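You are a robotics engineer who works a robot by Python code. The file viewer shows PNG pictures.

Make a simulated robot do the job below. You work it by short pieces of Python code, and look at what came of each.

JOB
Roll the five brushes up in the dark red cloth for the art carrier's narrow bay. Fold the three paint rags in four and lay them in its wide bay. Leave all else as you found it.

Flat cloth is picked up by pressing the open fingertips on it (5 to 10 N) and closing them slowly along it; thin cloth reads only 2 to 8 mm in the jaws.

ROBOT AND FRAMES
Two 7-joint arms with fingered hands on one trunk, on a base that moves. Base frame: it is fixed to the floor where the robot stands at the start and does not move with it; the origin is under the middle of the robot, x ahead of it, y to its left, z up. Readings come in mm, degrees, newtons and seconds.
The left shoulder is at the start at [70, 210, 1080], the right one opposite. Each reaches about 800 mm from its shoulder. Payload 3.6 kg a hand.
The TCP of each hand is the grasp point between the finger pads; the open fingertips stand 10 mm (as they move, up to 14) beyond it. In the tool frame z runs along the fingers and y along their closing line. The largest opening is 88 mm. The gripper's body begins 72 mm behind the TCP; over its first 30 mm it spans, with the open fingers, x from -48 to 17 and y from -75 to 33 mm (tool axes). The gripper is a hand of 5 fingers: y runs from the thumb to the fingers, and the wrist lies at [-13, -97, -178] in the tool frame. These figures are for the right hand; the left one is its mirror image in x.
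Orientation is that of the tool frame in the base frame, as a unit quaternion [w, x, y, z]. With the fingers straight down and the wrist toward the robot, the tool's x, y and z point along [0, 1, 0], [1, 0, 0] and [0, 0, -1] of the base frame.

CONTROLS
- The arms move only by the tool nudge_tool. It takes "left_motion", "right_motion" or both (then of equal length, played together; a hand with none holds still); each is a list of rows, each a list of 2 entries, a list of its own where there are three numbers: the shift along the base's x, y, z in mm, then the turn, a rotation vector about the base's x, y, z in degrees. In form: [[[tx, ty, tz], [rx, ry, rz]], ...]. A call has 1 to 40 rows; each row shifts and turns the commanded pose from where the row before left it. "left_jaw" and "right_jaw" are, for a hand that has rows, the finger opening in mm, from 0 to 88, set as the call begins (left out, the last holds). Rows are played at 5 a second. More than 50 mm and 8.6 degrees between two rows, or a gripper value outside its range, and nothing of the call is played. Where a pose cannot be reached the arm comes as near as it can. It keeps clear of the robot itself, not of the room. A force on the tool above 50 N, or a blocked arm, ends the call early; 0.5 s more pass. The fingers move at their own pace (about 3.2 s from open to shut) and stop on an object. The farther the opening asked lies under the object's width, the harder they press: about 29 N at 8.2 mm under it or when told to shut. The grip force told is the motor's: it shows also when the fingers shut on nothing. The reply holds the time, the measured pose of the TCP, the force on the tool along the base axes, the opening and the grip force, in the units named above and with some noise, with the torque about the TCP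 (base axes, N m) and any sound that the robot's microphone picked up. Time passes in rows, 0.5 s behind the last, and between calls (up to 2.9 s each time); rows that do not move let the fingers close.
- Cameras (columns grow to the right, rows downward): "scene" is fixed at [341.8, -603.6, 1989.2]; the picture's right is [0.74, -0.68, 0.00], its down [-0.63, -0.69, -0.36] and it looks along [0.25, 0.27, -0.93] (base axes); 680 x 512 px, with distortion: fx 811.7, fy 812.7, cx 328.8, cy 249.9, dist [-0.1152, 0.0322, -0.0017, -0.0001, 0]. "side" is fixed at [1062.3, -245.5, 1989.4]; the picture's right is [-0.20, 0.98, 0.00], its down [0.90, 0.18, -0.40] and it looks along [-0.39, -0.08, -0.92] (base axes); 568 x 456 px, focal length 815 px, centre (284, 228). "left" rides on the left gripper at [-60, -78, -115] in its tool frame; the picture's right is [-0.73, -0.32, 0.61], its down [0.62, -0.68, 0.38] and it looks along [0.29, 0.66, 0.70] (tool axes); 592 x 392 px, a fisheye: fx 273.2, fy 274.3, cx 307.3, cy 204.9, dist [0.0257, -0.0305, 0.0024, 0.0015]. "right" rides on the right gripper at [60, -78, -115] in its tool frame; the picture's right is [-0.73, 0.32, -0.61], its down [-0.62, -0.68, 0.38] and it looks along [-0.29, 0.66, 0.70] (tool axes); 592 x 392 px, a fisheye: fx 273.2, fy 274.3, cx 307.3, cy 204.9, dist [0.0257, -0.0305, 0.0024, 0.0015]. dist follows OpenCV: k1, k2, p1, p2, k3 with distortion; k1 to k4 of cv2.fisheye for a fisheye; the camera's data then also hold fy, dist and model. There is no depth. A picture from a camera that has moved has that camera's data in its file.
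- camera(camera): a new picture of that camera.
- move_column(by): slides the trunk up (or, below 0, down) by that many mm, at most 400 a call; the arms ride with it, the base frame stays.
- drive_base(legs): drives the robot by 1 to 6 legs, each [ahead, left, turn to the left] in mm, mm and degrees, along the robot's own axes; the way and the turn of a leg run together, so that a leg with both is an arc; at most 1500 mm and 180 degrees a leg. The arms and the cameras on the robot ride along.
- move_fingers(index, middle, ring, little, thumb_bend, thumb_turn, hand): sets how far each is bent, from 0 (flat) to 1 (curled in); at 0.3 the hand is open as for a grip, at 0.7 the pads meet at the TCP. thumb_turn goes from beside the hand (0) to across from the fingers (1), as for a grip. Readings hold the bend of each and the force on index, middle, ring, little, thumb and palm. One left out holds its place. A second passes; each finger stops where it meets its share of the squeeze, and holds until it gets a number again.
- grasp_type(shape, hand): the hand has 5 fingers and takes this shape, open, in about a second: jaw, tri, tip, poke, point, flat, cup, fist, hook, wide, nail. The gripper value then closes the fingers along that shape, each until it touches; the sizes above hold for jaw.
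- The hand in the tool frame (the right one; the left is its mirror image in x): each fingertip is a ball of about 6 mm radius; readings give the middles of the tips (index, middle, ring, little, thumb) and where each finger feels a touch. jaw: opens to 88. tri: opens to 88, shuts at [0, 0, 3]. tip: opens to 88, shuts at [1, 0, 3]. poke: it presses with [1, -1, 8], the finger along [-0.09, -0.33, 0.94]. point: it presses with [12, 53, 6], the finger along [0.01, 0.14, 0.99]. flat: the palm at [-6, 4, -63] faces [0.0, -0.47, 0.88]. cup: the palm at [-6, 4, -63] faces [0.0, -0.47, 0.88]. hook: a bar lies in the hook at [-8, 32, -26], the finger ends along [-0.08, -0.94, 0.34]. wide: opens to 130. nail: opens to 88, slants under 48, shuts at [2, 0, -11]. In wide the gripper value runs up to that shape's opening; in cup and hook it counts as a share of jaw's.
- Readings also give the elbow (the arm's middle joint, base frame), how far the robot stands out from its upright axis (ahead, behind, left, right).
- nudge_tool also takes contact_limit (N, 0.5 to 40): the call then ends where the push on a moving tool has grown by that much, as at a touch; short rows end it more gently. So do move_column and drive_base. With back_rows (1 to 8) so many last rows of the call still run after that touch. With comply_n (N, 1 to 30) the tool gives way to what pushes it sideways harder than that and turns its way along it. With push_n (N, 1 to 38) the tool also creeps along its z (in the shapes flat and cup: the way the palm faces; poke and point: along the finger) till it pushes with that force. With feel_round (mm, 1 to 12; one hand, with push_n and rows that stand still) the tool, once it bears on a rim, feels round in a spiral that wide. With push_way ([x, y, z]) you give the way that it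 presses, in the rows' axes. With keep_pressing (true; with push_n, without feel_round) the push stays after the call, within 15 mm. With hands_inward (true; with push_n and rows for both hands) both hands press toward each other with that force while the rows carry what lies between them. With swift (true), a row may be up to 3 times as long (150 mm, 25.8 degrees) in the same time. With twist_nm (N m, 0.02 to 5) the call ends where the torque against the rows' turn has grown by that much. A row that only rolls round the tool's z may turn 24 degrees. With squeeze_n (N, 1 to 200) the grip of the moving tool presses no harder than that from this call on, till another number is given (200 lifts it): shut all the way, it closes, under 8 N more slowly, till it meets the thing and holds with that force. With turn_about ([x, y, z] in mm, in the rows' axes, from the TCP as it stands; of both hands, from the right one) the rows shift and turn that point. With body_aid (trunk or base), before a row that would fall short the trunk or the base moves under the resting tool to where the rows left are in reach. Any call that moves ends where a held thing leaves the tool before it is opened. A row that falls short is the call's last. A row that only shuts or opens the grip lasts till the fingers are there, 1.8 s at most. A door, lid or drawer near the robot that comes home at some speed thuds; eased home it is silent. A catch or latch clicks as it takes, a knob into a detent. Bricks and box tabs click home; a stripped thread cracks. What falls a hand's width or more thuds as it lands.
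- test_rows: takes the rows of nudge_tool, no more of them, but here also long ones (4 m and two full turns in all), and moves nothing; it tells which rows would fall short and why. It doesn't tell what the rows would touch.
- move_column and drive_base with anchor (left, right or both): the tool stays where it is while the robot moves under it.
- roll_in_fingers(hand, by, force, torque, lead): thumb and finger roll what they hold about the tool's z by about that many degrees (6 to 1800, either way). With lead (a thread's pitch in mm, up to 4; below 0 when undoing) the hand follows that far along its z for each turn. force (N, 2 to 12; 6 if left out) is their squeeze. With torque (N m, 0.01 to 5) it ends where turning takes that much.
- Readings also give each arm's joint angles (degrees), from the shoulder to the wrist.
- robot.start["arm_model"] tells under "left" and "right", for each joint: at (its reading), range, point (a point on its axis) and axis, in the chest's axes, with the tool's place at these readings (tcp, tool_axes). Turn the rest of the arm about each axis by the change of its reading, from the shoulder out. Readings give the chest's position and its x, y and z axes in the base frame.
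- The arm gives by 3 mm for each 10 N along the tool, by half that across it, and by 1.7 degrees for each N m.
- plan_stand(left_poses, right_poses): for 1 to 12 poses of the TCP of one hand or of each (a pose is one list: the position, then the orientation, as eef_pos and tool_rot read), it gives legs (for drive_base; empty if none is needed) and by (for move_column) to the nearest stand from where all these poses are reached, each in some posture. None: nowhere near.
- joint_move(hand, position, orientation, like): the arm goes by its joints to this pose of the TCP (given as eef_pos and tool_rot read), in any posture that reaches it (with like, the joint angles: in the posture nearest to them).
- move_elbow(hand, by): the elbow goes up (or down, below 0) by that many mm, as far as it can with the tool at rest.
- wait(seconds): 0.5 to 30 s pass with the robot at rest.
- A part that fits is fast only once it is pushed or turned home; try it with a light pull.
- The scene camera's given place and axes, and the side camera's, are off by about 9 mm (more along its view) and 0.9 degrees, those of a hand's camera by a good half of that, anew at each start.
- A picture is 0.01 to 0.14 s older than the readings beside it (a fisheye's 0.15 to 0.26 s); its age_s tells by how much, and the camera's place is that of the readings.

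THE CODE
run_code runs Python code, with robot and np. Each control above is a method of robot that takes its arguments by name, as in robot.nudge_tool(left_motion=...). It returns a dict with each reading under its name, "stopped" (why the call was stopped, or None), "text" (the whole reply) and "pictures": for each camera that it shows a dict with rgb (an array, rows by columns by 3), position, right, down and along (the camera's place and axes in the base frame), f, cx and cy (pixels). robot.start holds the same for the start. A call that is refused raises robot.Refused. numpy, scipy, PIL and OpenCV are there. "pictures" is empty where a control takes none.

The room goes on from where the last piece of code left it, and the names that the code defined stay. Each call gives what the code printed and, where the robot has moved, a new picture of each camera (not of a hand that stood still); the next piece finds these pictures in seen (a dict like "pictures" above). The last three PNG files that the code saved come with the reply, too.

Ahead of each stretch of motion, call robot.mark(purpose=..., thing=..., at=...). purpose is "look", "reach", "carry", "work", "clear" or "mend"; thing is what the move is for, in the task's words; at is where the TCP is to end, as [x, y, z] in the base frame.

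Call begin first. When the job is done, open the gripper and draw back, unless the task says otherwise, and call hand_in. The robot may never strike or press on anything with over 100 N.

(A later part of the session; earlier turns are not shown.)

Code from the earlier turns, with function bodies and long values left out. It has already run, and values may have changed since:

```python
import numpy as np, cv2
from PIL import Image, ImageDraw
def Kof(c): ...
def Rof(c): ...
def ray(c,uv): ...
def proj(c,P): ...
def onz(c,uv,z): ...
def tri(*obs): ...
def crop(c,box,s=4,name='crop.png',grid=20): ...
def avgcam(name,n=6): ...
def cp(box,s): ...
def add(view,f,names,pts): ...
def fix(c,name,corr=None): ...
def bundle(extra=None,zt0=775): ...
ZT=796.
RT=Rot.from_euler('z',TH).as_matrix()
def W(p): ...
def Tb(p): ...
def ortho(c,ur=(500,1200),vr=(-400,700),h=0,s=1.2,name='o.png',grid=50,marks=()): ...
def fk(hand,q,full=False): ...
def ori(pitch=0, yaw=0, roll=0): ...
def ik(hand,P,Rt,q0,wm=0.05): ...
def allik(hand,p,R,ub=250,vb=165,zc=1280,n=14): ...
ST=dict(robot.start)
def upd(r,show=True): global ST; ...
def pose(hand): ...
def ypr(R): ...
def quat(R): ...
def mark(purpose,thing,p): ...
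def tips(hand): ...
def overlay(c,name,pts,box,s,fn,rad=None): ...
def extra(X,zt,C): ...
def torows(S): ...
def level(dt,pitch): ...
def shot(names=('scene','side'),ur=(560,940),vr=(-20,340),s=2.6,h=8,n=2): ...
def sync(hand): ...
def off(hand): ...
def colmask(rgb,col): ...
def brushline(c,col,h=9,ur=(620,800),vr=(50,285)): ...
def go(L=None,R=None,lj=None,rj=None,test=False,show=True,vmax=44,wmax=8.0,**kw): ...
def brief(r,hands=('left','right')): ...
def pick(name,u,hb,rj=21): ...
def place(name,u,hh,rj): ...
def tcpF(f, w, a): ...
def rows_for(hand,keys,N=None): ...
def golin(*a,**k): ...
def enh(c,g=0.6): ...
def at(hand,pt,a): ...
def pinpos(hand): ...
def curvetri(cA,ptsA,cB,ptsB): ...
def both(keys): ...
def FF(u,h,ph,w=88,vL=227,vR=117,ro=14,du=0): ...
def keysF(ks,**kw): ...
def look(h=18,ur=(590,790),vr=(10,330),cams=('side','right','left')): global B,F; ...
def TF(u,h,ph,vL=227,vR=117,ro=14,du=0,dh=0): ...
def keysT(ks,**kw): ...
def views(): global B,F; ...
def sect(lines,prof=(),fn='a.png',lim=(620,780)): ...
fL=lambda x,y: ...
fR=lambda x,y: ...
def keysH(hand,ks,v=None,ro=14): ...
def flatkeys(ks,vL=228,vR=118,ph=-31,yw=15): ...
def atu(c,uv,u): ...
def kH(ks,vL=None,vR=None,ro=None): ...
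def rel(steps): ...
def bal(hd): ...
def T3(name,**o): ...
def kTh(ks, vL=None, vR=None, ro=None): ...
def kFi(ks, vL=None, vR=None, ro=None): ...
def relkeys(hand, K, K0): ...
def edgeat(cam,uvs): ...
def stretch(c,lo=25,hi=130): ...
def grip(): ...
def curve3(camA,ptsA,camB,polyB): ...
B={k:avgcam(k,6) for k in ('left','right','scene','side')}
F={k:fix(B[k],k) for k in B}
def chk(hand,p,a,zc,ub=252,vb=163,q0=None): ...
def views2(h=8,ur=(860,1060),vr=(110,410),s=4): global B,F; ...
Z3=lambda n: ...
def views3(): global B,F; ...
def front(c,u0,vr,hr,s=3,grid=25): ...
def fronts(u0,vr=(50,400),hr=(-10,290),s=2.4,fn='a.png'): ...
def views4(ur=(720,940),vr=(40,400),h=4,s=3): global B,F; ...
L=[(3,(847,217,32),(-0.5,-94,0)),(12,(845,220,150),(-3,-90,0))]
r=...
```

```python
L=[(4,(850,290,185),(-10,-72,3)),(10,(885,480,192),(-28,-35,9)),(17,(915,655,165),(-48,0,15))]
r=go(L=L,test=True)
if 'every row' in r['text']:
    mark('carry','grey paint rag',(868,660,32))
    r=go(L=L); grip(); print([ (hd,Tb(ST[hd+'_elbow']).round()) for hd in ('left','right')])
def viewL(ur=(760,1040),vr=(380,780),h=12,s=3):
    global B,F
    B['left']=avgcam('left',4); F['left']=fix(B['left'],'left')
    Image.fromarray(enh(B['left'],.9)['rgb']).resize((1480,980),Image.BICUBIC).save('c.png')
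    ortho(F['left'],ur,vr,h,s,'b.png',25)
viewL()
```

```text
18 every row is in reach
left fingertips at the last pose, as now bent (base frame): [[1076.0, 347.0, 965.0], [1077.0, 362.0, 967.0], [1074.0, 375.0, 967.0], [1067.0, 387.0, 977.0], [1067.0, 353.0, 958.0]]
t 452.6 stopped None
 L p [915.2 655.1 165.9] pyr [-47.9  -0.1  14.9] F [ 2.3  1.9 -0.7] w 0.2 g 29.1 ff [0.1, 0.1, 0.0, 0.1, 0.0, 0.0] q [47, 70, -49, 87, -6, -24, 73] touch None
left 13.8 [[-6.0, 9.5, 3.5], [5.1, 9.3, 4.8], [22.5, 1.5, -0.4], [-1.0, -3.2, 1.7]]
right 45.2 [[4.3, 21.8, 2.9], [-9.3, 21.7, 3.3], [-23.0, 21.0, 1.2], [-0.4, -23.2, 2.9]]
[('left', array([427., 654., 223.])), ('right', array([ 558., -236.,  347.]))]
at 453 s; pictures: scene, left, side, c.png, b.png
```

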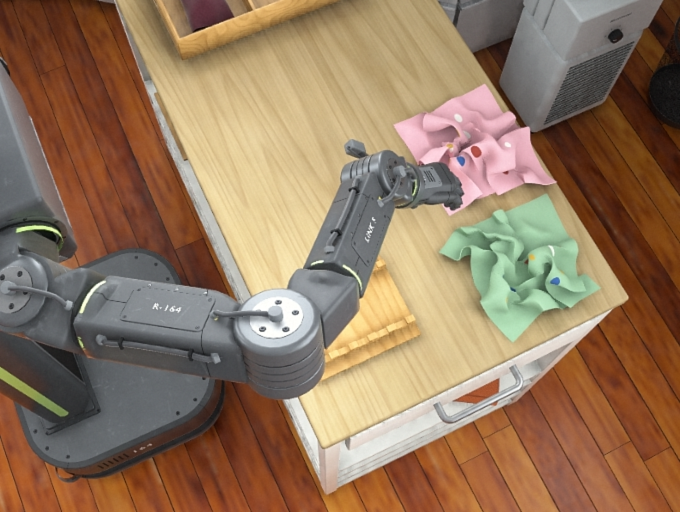

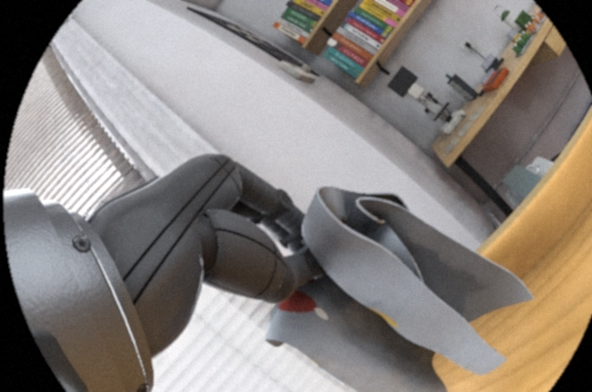

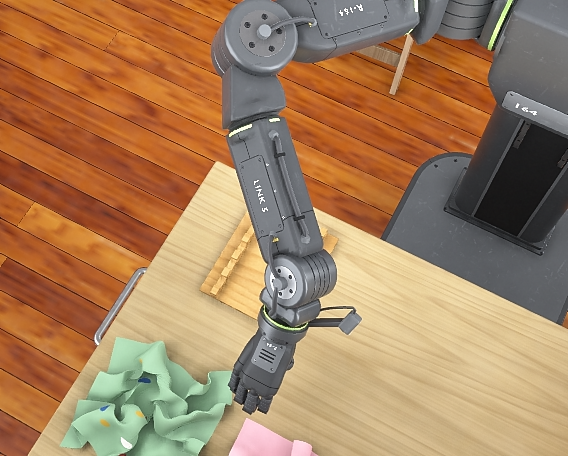

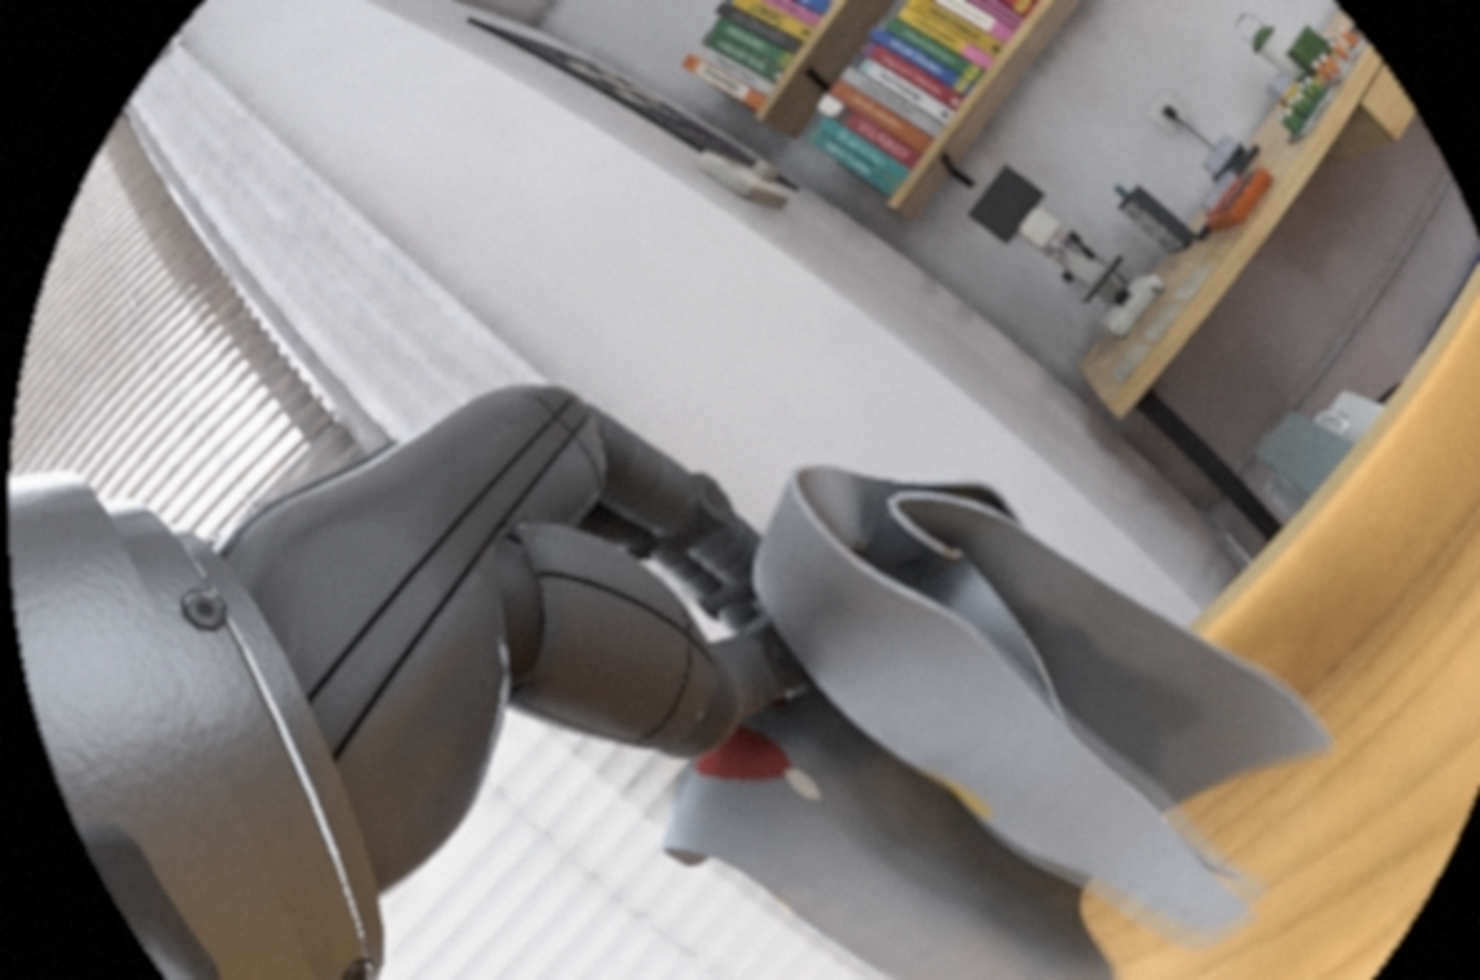

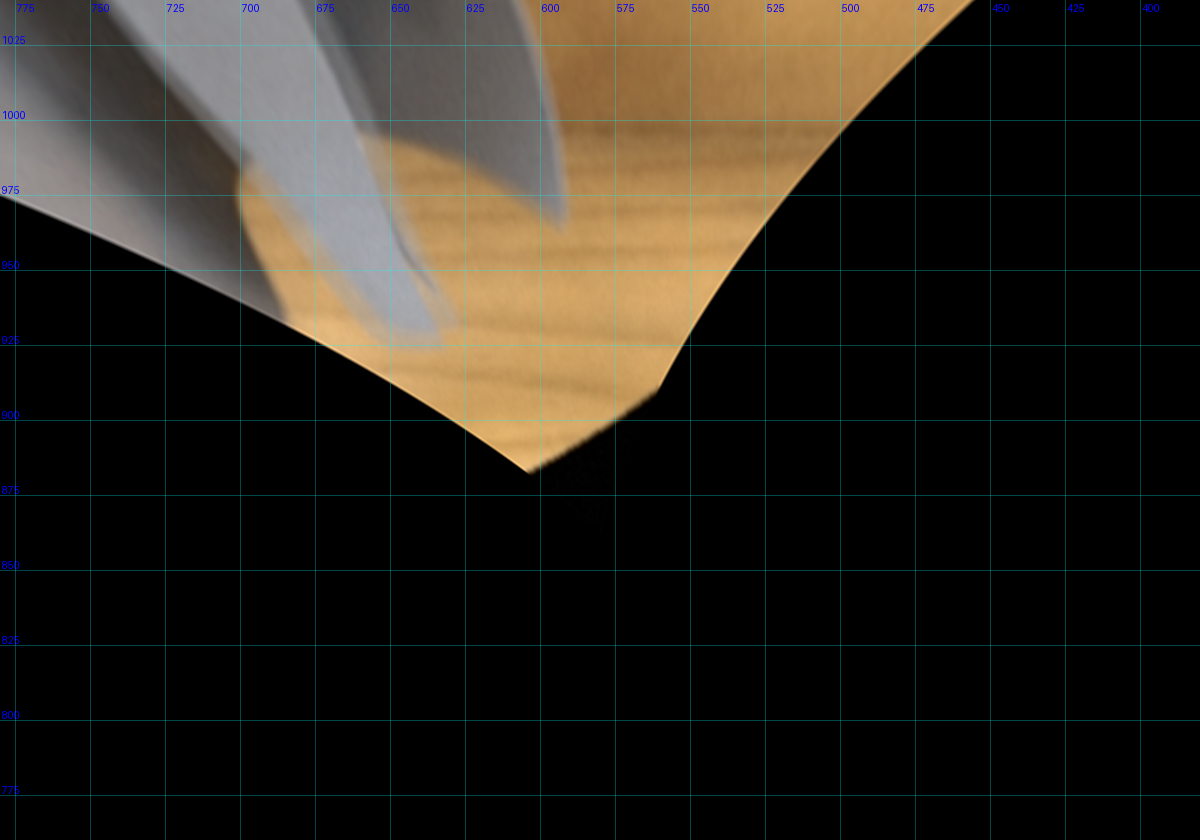

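```python
viewL()
def atdist(c,uv,p0,d):
    o=Tb(c['position']); v=ray(c,[uv])[0]@RT; w=o-np.array(p0); b=v@w; disc=b*b-(w@w-d*d)
    if disc<0: return (o-b*v).round(),'closest'
    return [(o+(-b+s*np.sqrt(disc))*v).round() for s in (-1,1)]
p0=pose('left')[0]; print('cam',Tb(F['left']['position']).round(),p0.round())
for nm,uv,d in (('near corner',(500,362),102),('near corner2',(484,376),108),('far corner',(532,297),128),('near bottom',(443,390),105),('loop',(320,188),50),('crease end',(272,342),55)):
    print(nm,atdist(F['left'],uv,p0,d))
```

```text
cam [793. 567. 174.] [915. 655. 166.]
near corner (array([859., 599.,  96.]), 'closest')
near corner2 [array([840., 595., 117.]), array([877., 618.,  72.])]
far corner [array([820., 571., 148.]), array([916., 585.,  59.])]
near bottom [array([834., 601., 127.]), array([888., 648.,  65.])]
loop [array([900., 611., 185.]), array([953., 634., 190.])]
crease end [array([861., 659., 158.]), array([893., 703., 151.])]
at 454 s; pictures: c.png, b.png
```

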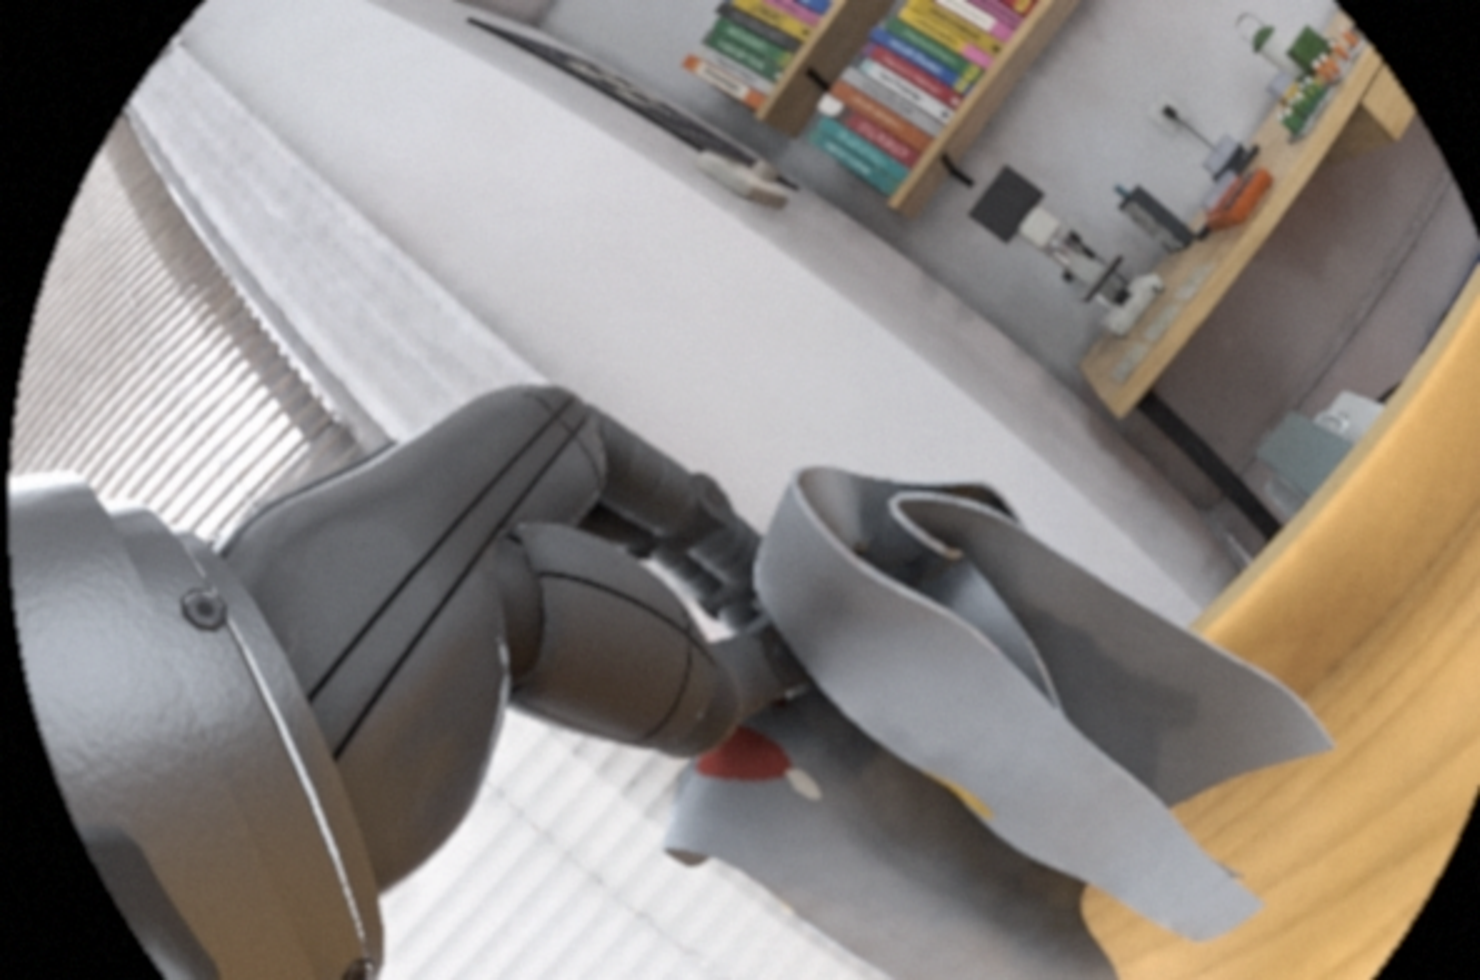

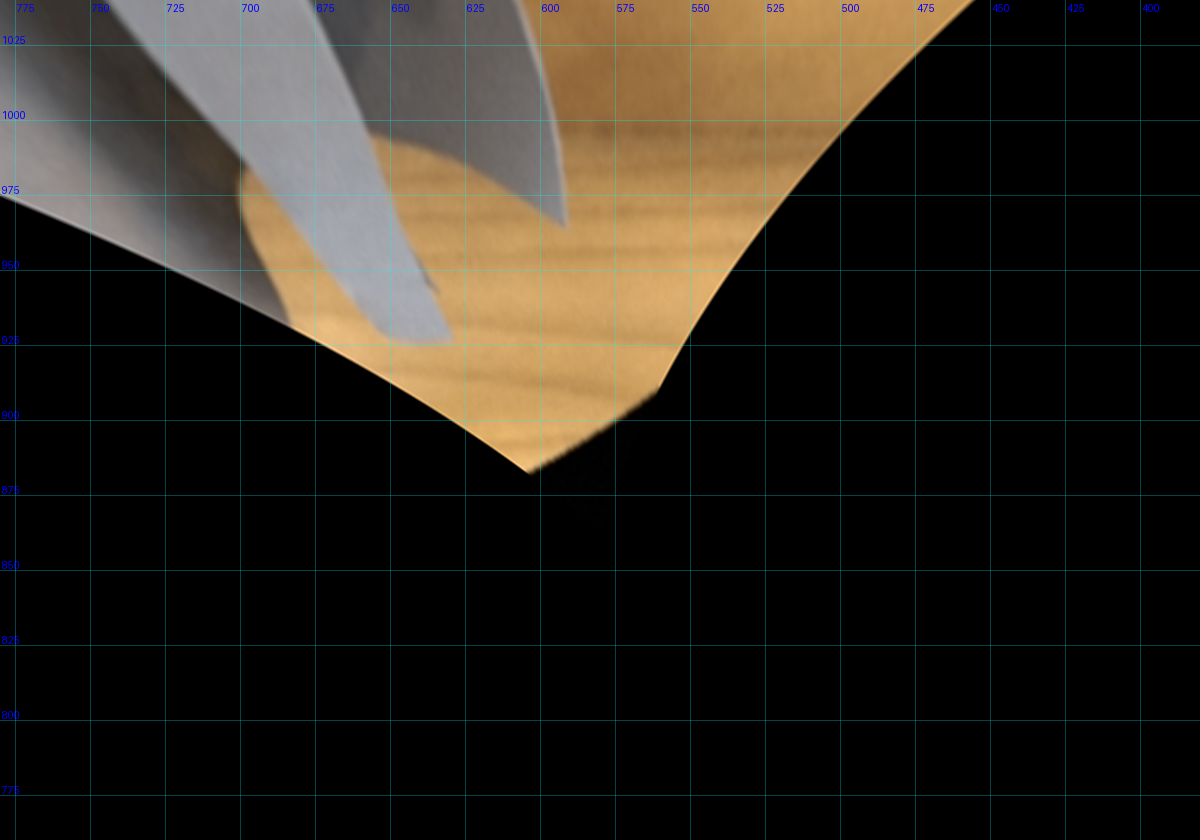

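```python
L=[(4,(986,657,138),(-48,0,15)),(7,(983,657,110),(-46,0,15)),(10,(946,657,97),(-40,0,14)),(13,(912,657,77),(-33,0,13)),(16,(884,657,54),(-26,0,12)),(19,(862,657,38),(-20,0,10))]
r=go(L=L,test=True)
if 'every row' in r['text']:
    r=go(L=L); grip(); print([ (hd,Tb(ST[hd+'_elbow']).round()) for hd in ('left',)])
    viewL()
```

```text
19 every row is in reach
left fingertips at the last pose, as now bent (base frame): [[1027.0, 363.0, 833.0], [1029.0, 374.0, 835.0], [1025.0, 393.0, 839.0], [1025.0, 404.0, 850.0], [1016.0, 371.0, 832.0]]
t 458.6 stopped None
 L p [862.5 657.   38.6] pyr [-19.8  -0.3   9.9] F [1.6 1.  1.3] w 0.2 g 28.9 ff [0.0, 0.0, 0.0, 0.1, 0.0, 0.0] q [66, 74, -82, 84, 42, -25, 40] touch None
left 13.8 [[-6.0, 9.5, 3.5], [5.1, 9.3, 4.8], [22.5, 1.5, -0.4], [-1.0, -3.2, 1.7]]
right 45.2 [[4.3, 21.8, 2.9], [-9.3, 21.7, 3.3], [-23.0, 21.0, 1.2], [-0.4, -23.2, 2.9]]
[('left', array([428., 660., 253.]))]
at 459 s; pictures: scene, left, side, c.png, b.png
```

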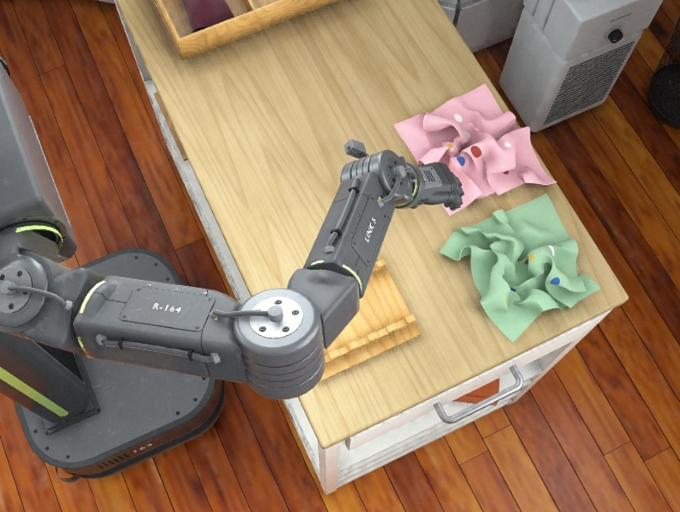

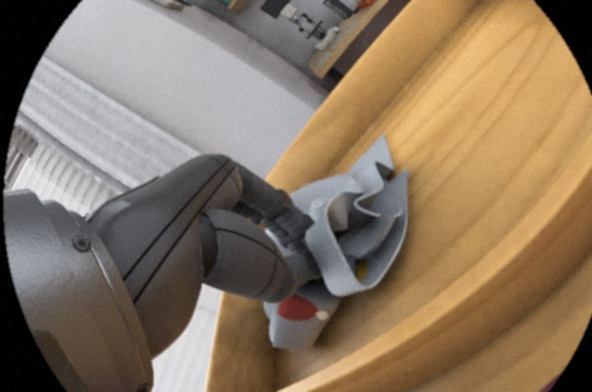

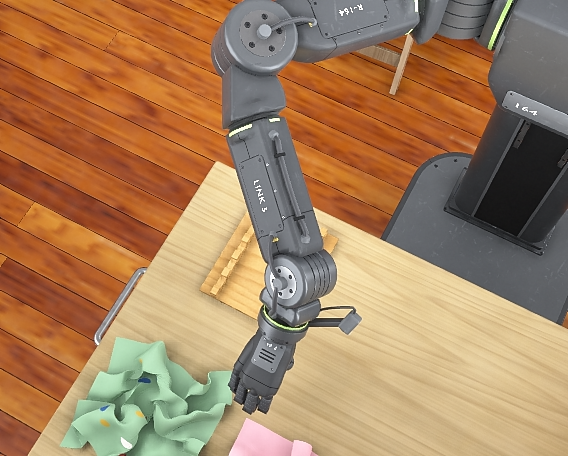

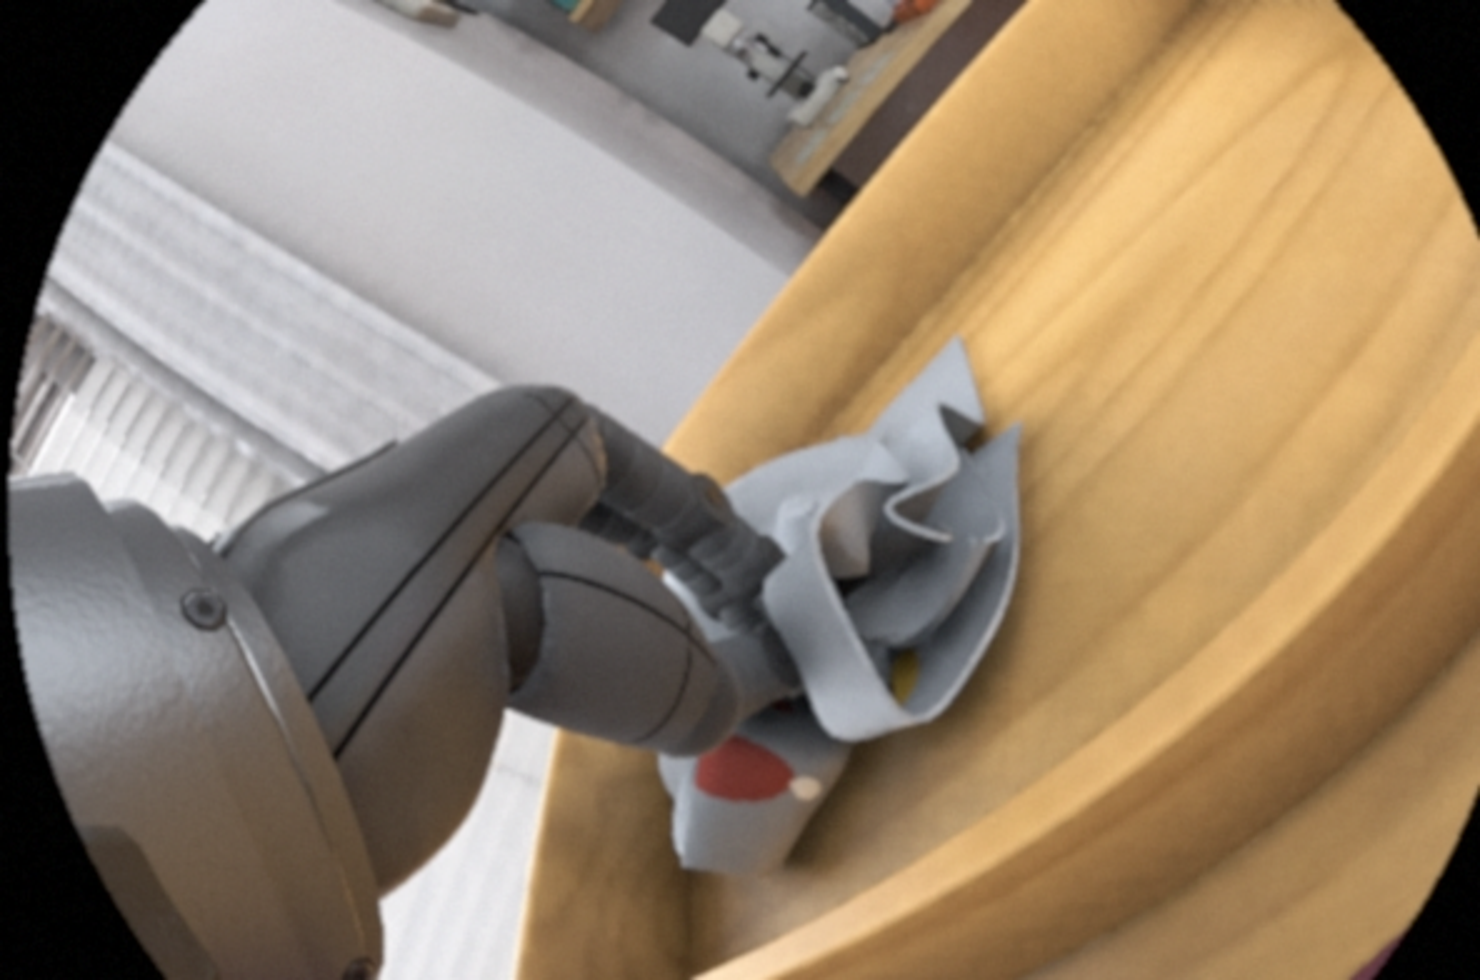

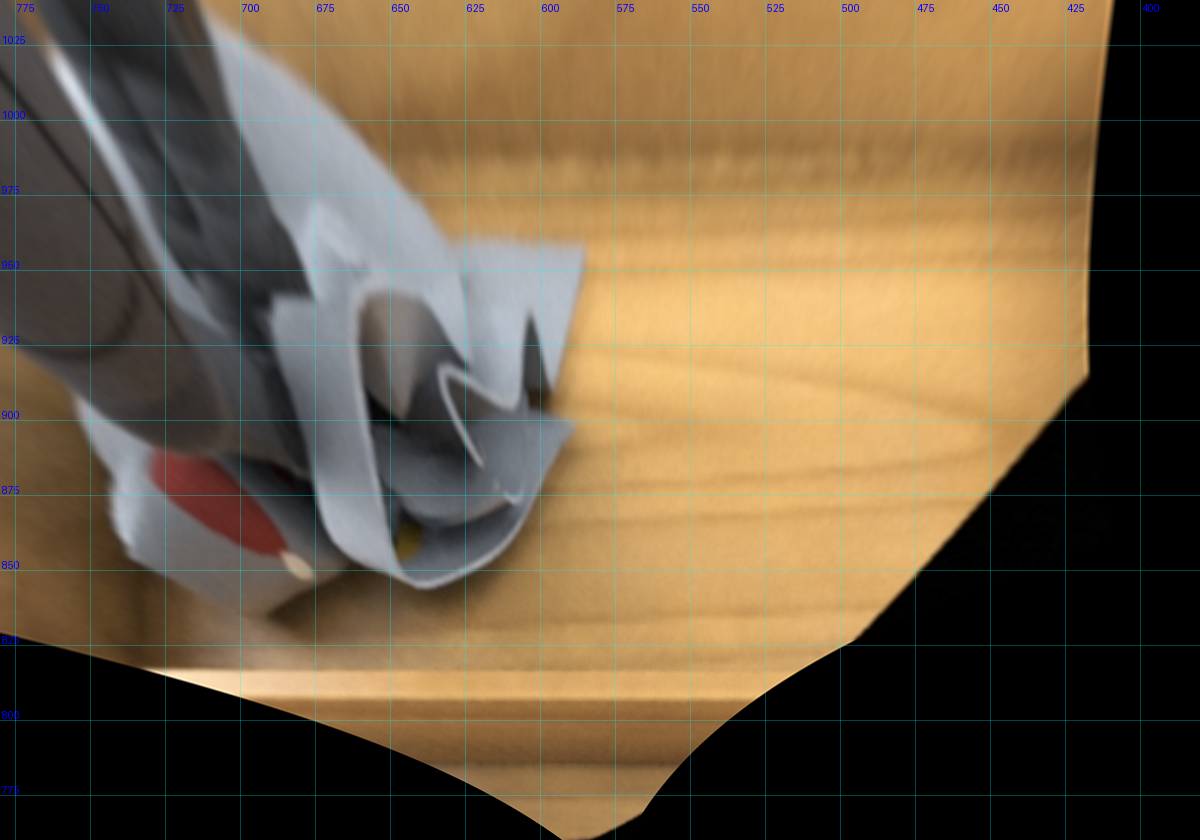

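```python
for p,a in (((936,645,22),(0,0,0)),((936,645,22),(0,12,0)),((930,645,22),(0,0,5))):
    q,e,mg=chk('left',p,a,1092); print(p,a,q.round(),round(e,1),round(mg))
L=[(3,(860,657,32),(-20,0,8)),(8,(858,657,33),(-18,0,8))]
r=go(L=L,test=True)
mark('clear','grey paint rag',(858,657,33))
r=go(L=L,lj=46); grip(); print(tips('left').round())
viewL()
```

```text
(936, 645, 22) (0, 0, 0) [ 75.  38. -65.  21.  86. -49. -24.] 0.0 19
(936, 645, 22) (0, 12, 0) [ 74.  43. -72.  34.  75. -47.   3.] 0.0 32
(930, 645, 22) (0, 0, 5) [ 72.  44. -69.  37.  78. -48. -12.] 0.0 33
8 every row is in reach
left fingertips at the last pose, as now bent (base frame): [[1023.0, 364.0, 828.0], [1026.0, 375.0, 829.0], [1022.0, 394.0, 833.0], [1022.0, 405.0, 844.0], [1012.0, 372.0, 827.0]]
t 460.6 stopped None
 L p [858.8 657.4  33. ] pyr [-18.1  -0.1   8.1] F [0.7 0.4 0.8] w 46.6 g 0.0 ff [0.0, 0.0, 0.1, 0.0, 0.0, 0.0] q [67, 74, -83, 82, 49, -24, 34] touch None
left 58.9 [[-5.5, 28.9, 2.7], [10.7, 28.8, 2.7], [22.8, 29.1, 0.8], [0.1, -29.7, 2.9]]
right 45.2 [[4.3, 21.8, 2.9], [-9.3, 21.7, 3.3], [-23.0, 21.0, 1.2], [-0.4, -23.2, 2.9]]
[[887. 652.  39.]
 [887. 668.  41.]
 [886. 680.  44.]
 [884. 691.  57.]
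 [832. 658.  21.]]
at 461 s; pictures: scene, left, side, c.png, b.png
```

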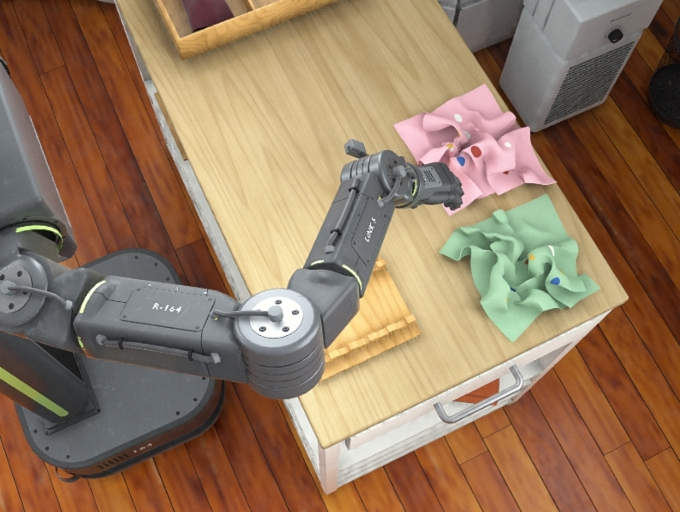

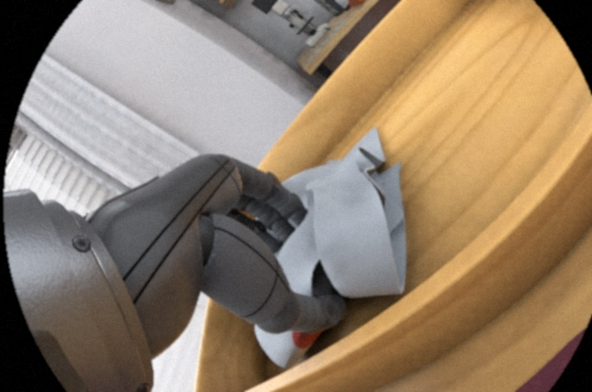

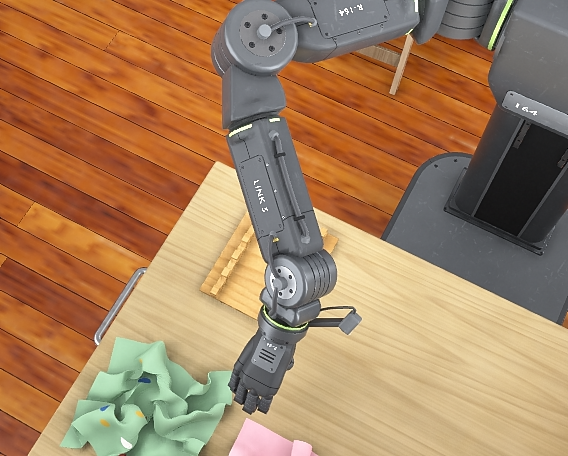

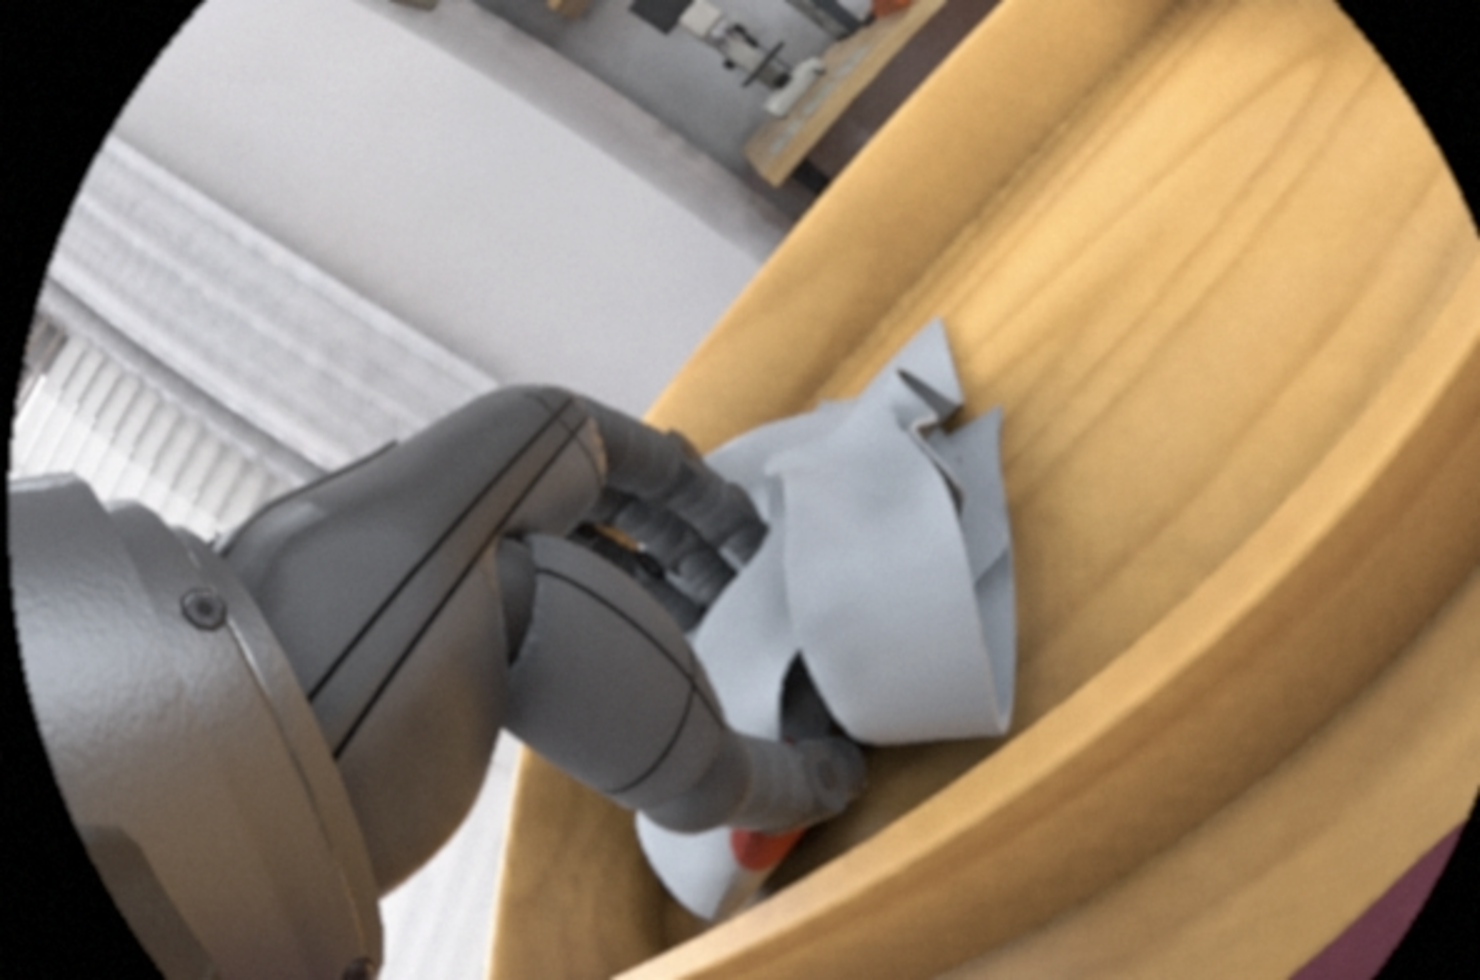

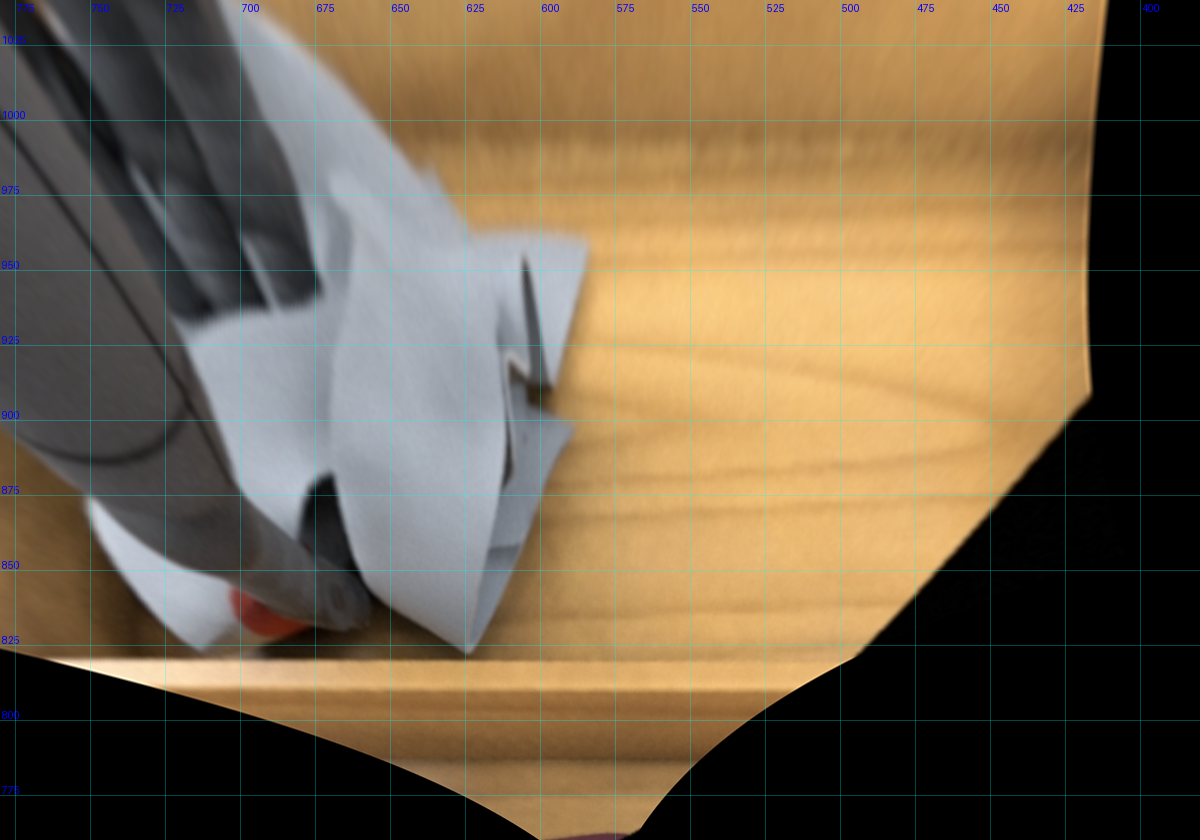

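```python
L=[(3,(857,657,58),(-16,0,7)),(8,(895,650,115),(-3,8,2))]
r=go(L=L,test=True)
if 'every row' in r['text']:
    mark('clear','grey paint rag',(895,650,115))
    r=go(L=L,lj=46); viewL(h=16)
```

```text
8 every row is in reach
left fingertips at the last pose, as now bent (base frame): [[1076.0, 345.0, 910.0], [1079.0, 360.0, 910.0], [1081.0, 373.0, 913.0], [1084.0, 385.0, 924.0], [1019.0, 360.0, 907.0]]
t 462.9 stopped None
 L p [895.9 650.  115.6] pyr [-3.1  7.9  2. ] F [-0.5 -0.1  0.9] w 47.5 g 0.0 ff [0.0, 0.0, 0.0, 0.0, 0.0, 0.1] q [83, 61, -80, 65, 74, -54, 14] touch None
at 463 s; pictures: scene, left, side, c.png, b.png
```

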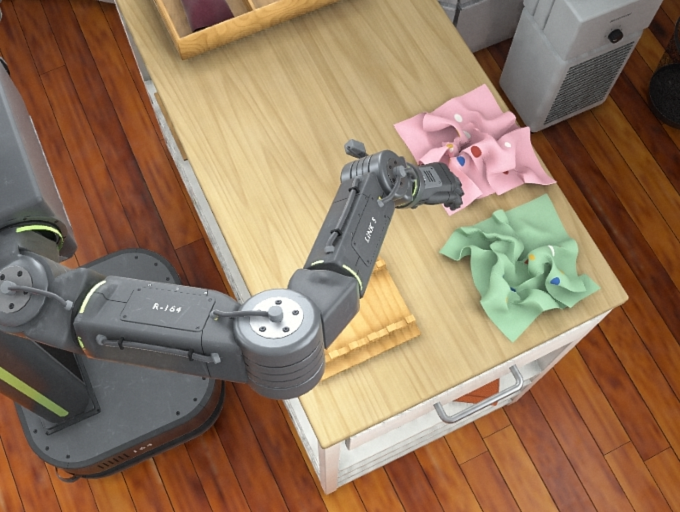

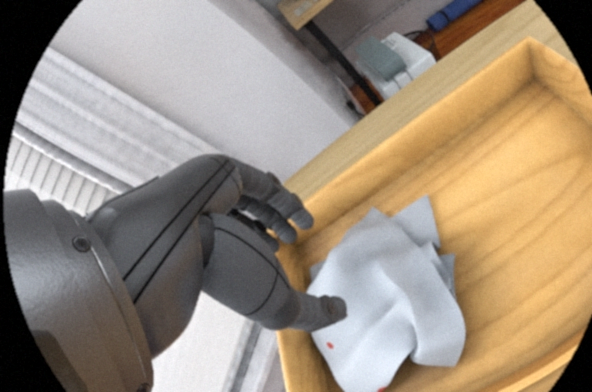

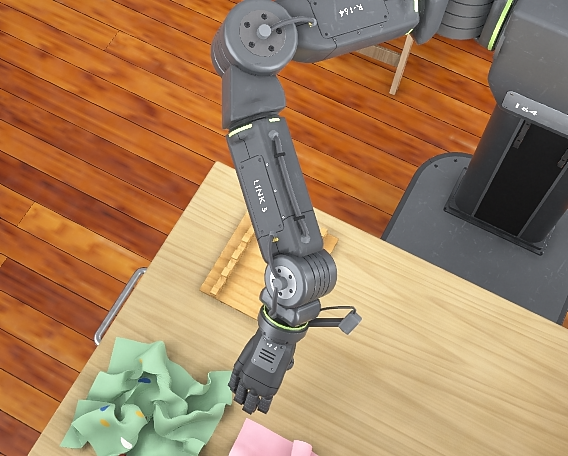

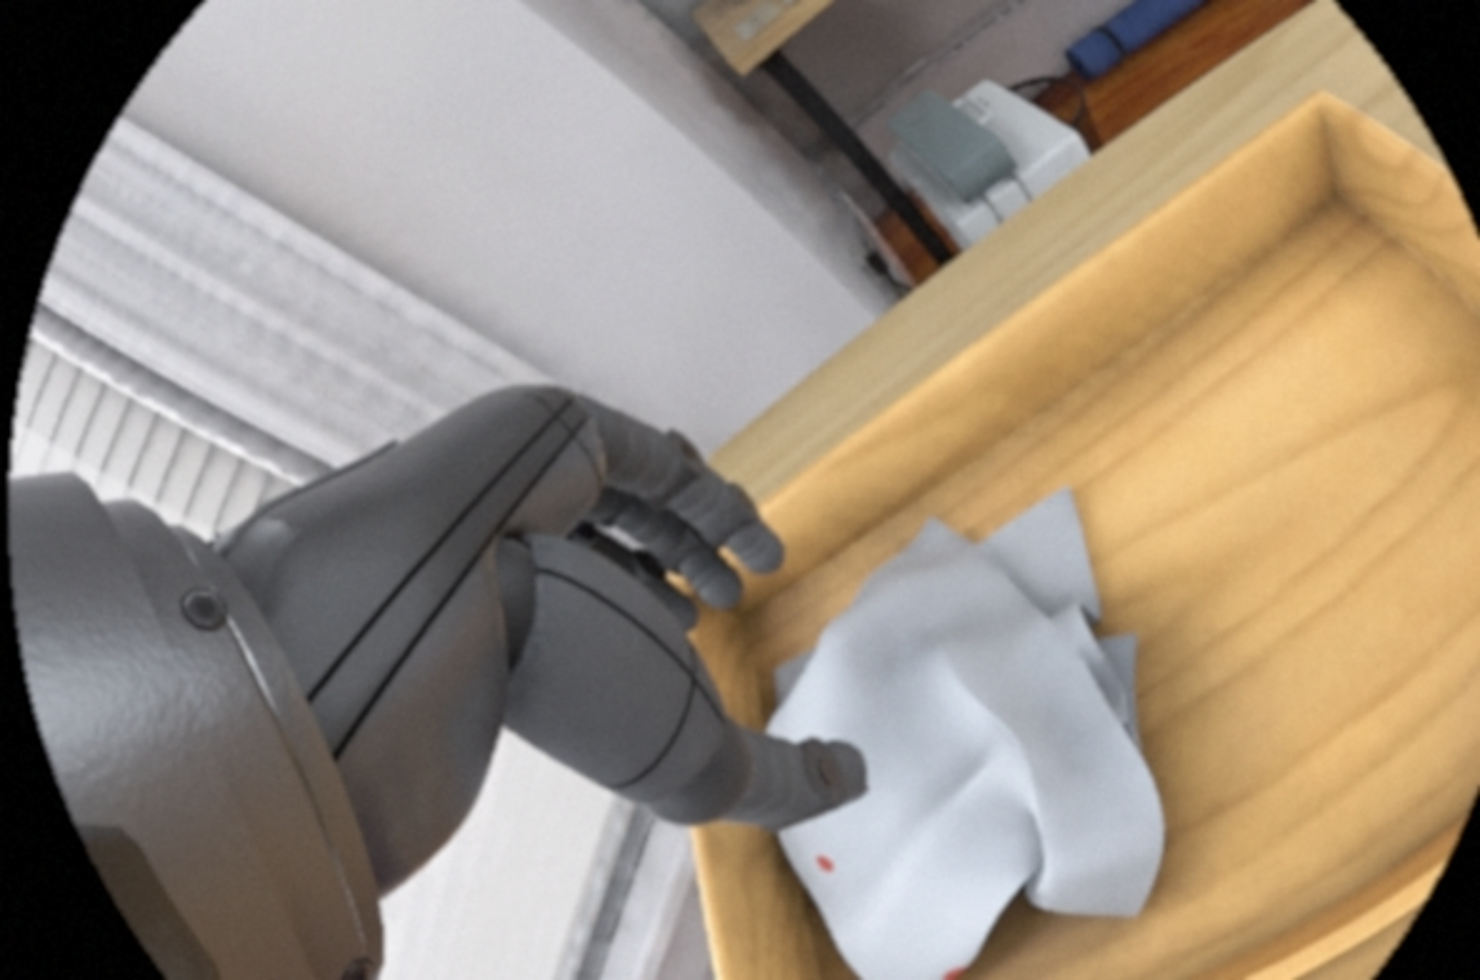

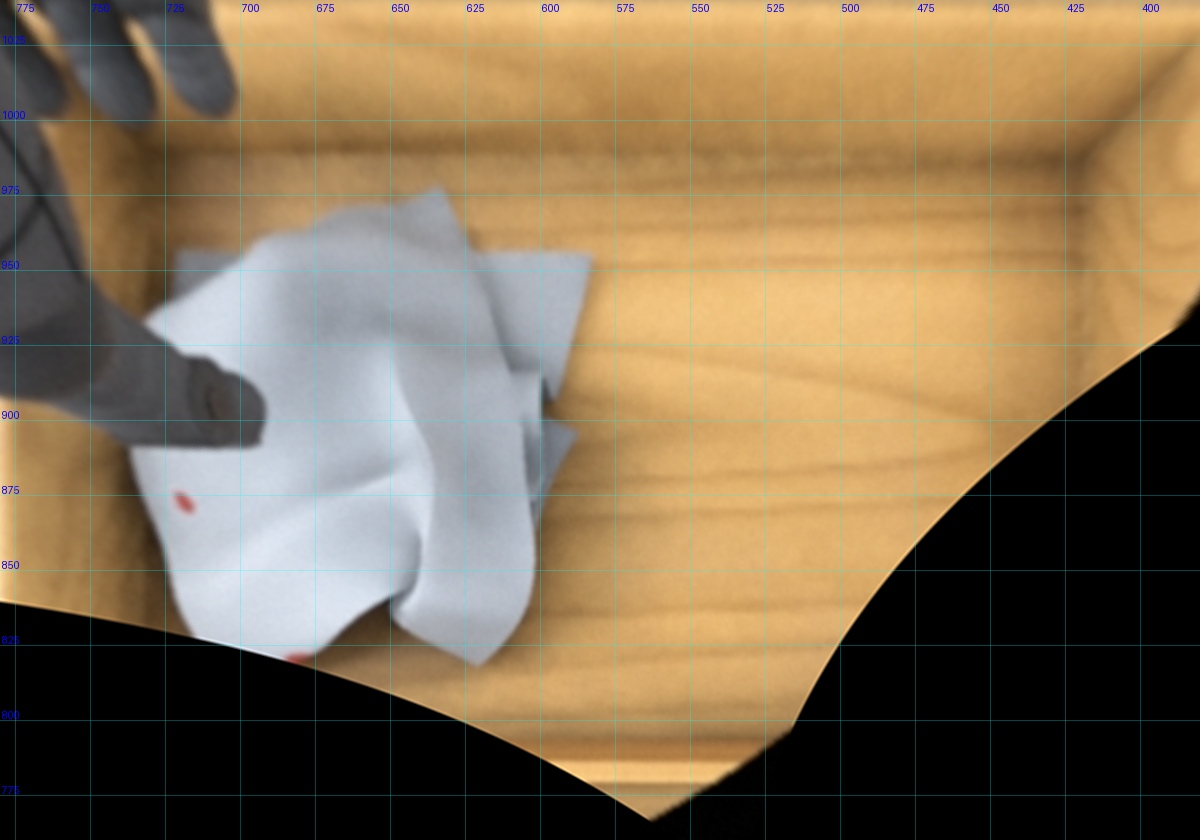

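```python
pC=(930,600); aC=(-0.5,-10,0)
L=[(5,(926,604,62),(-1,-6,0)),(9,(*pC,30),aC)]
r=go(L=L,test=True)
if 'every row' in r['text']:
    mark('mend','grey paint rag',(*pC,22))
    r=go(L=L,lj=26); print(tips('left').round(1)); viewL((860,1020),(520,740),15,5)
```

```text
9 every row is in reach
left fingertips at the last pose, as now bent (base frame): [[1090.0, 279.0, 824.0], [1097.0, 292.0, 823.0], [1103.0, 304.0, 826.0], [1111.0, 314.0, 837.0], [1040.0, 310.0, 823.0]]
t 465.2 stopped None
 L p [931.1 600.   30.2] pyr [ -0.5 -10.2  -0. ] F [ 1.  -0.2  0.9] w 27.1 g 0.0 ff [0.0, 0.0, 0.1, 0.0, 0.0, 0.1] q [74, 46, -73, 42, 91, -49, -20] touch None
[[949.  591.9  27.2]
 [951.1 606.8  27.9]
 [954.3 619.4  29.7]
 [958.2 630.9  41.3]
 [911.4 602.9  27.2]]
at 465 s; pictures: scene, left, side, c.png, b.png
```

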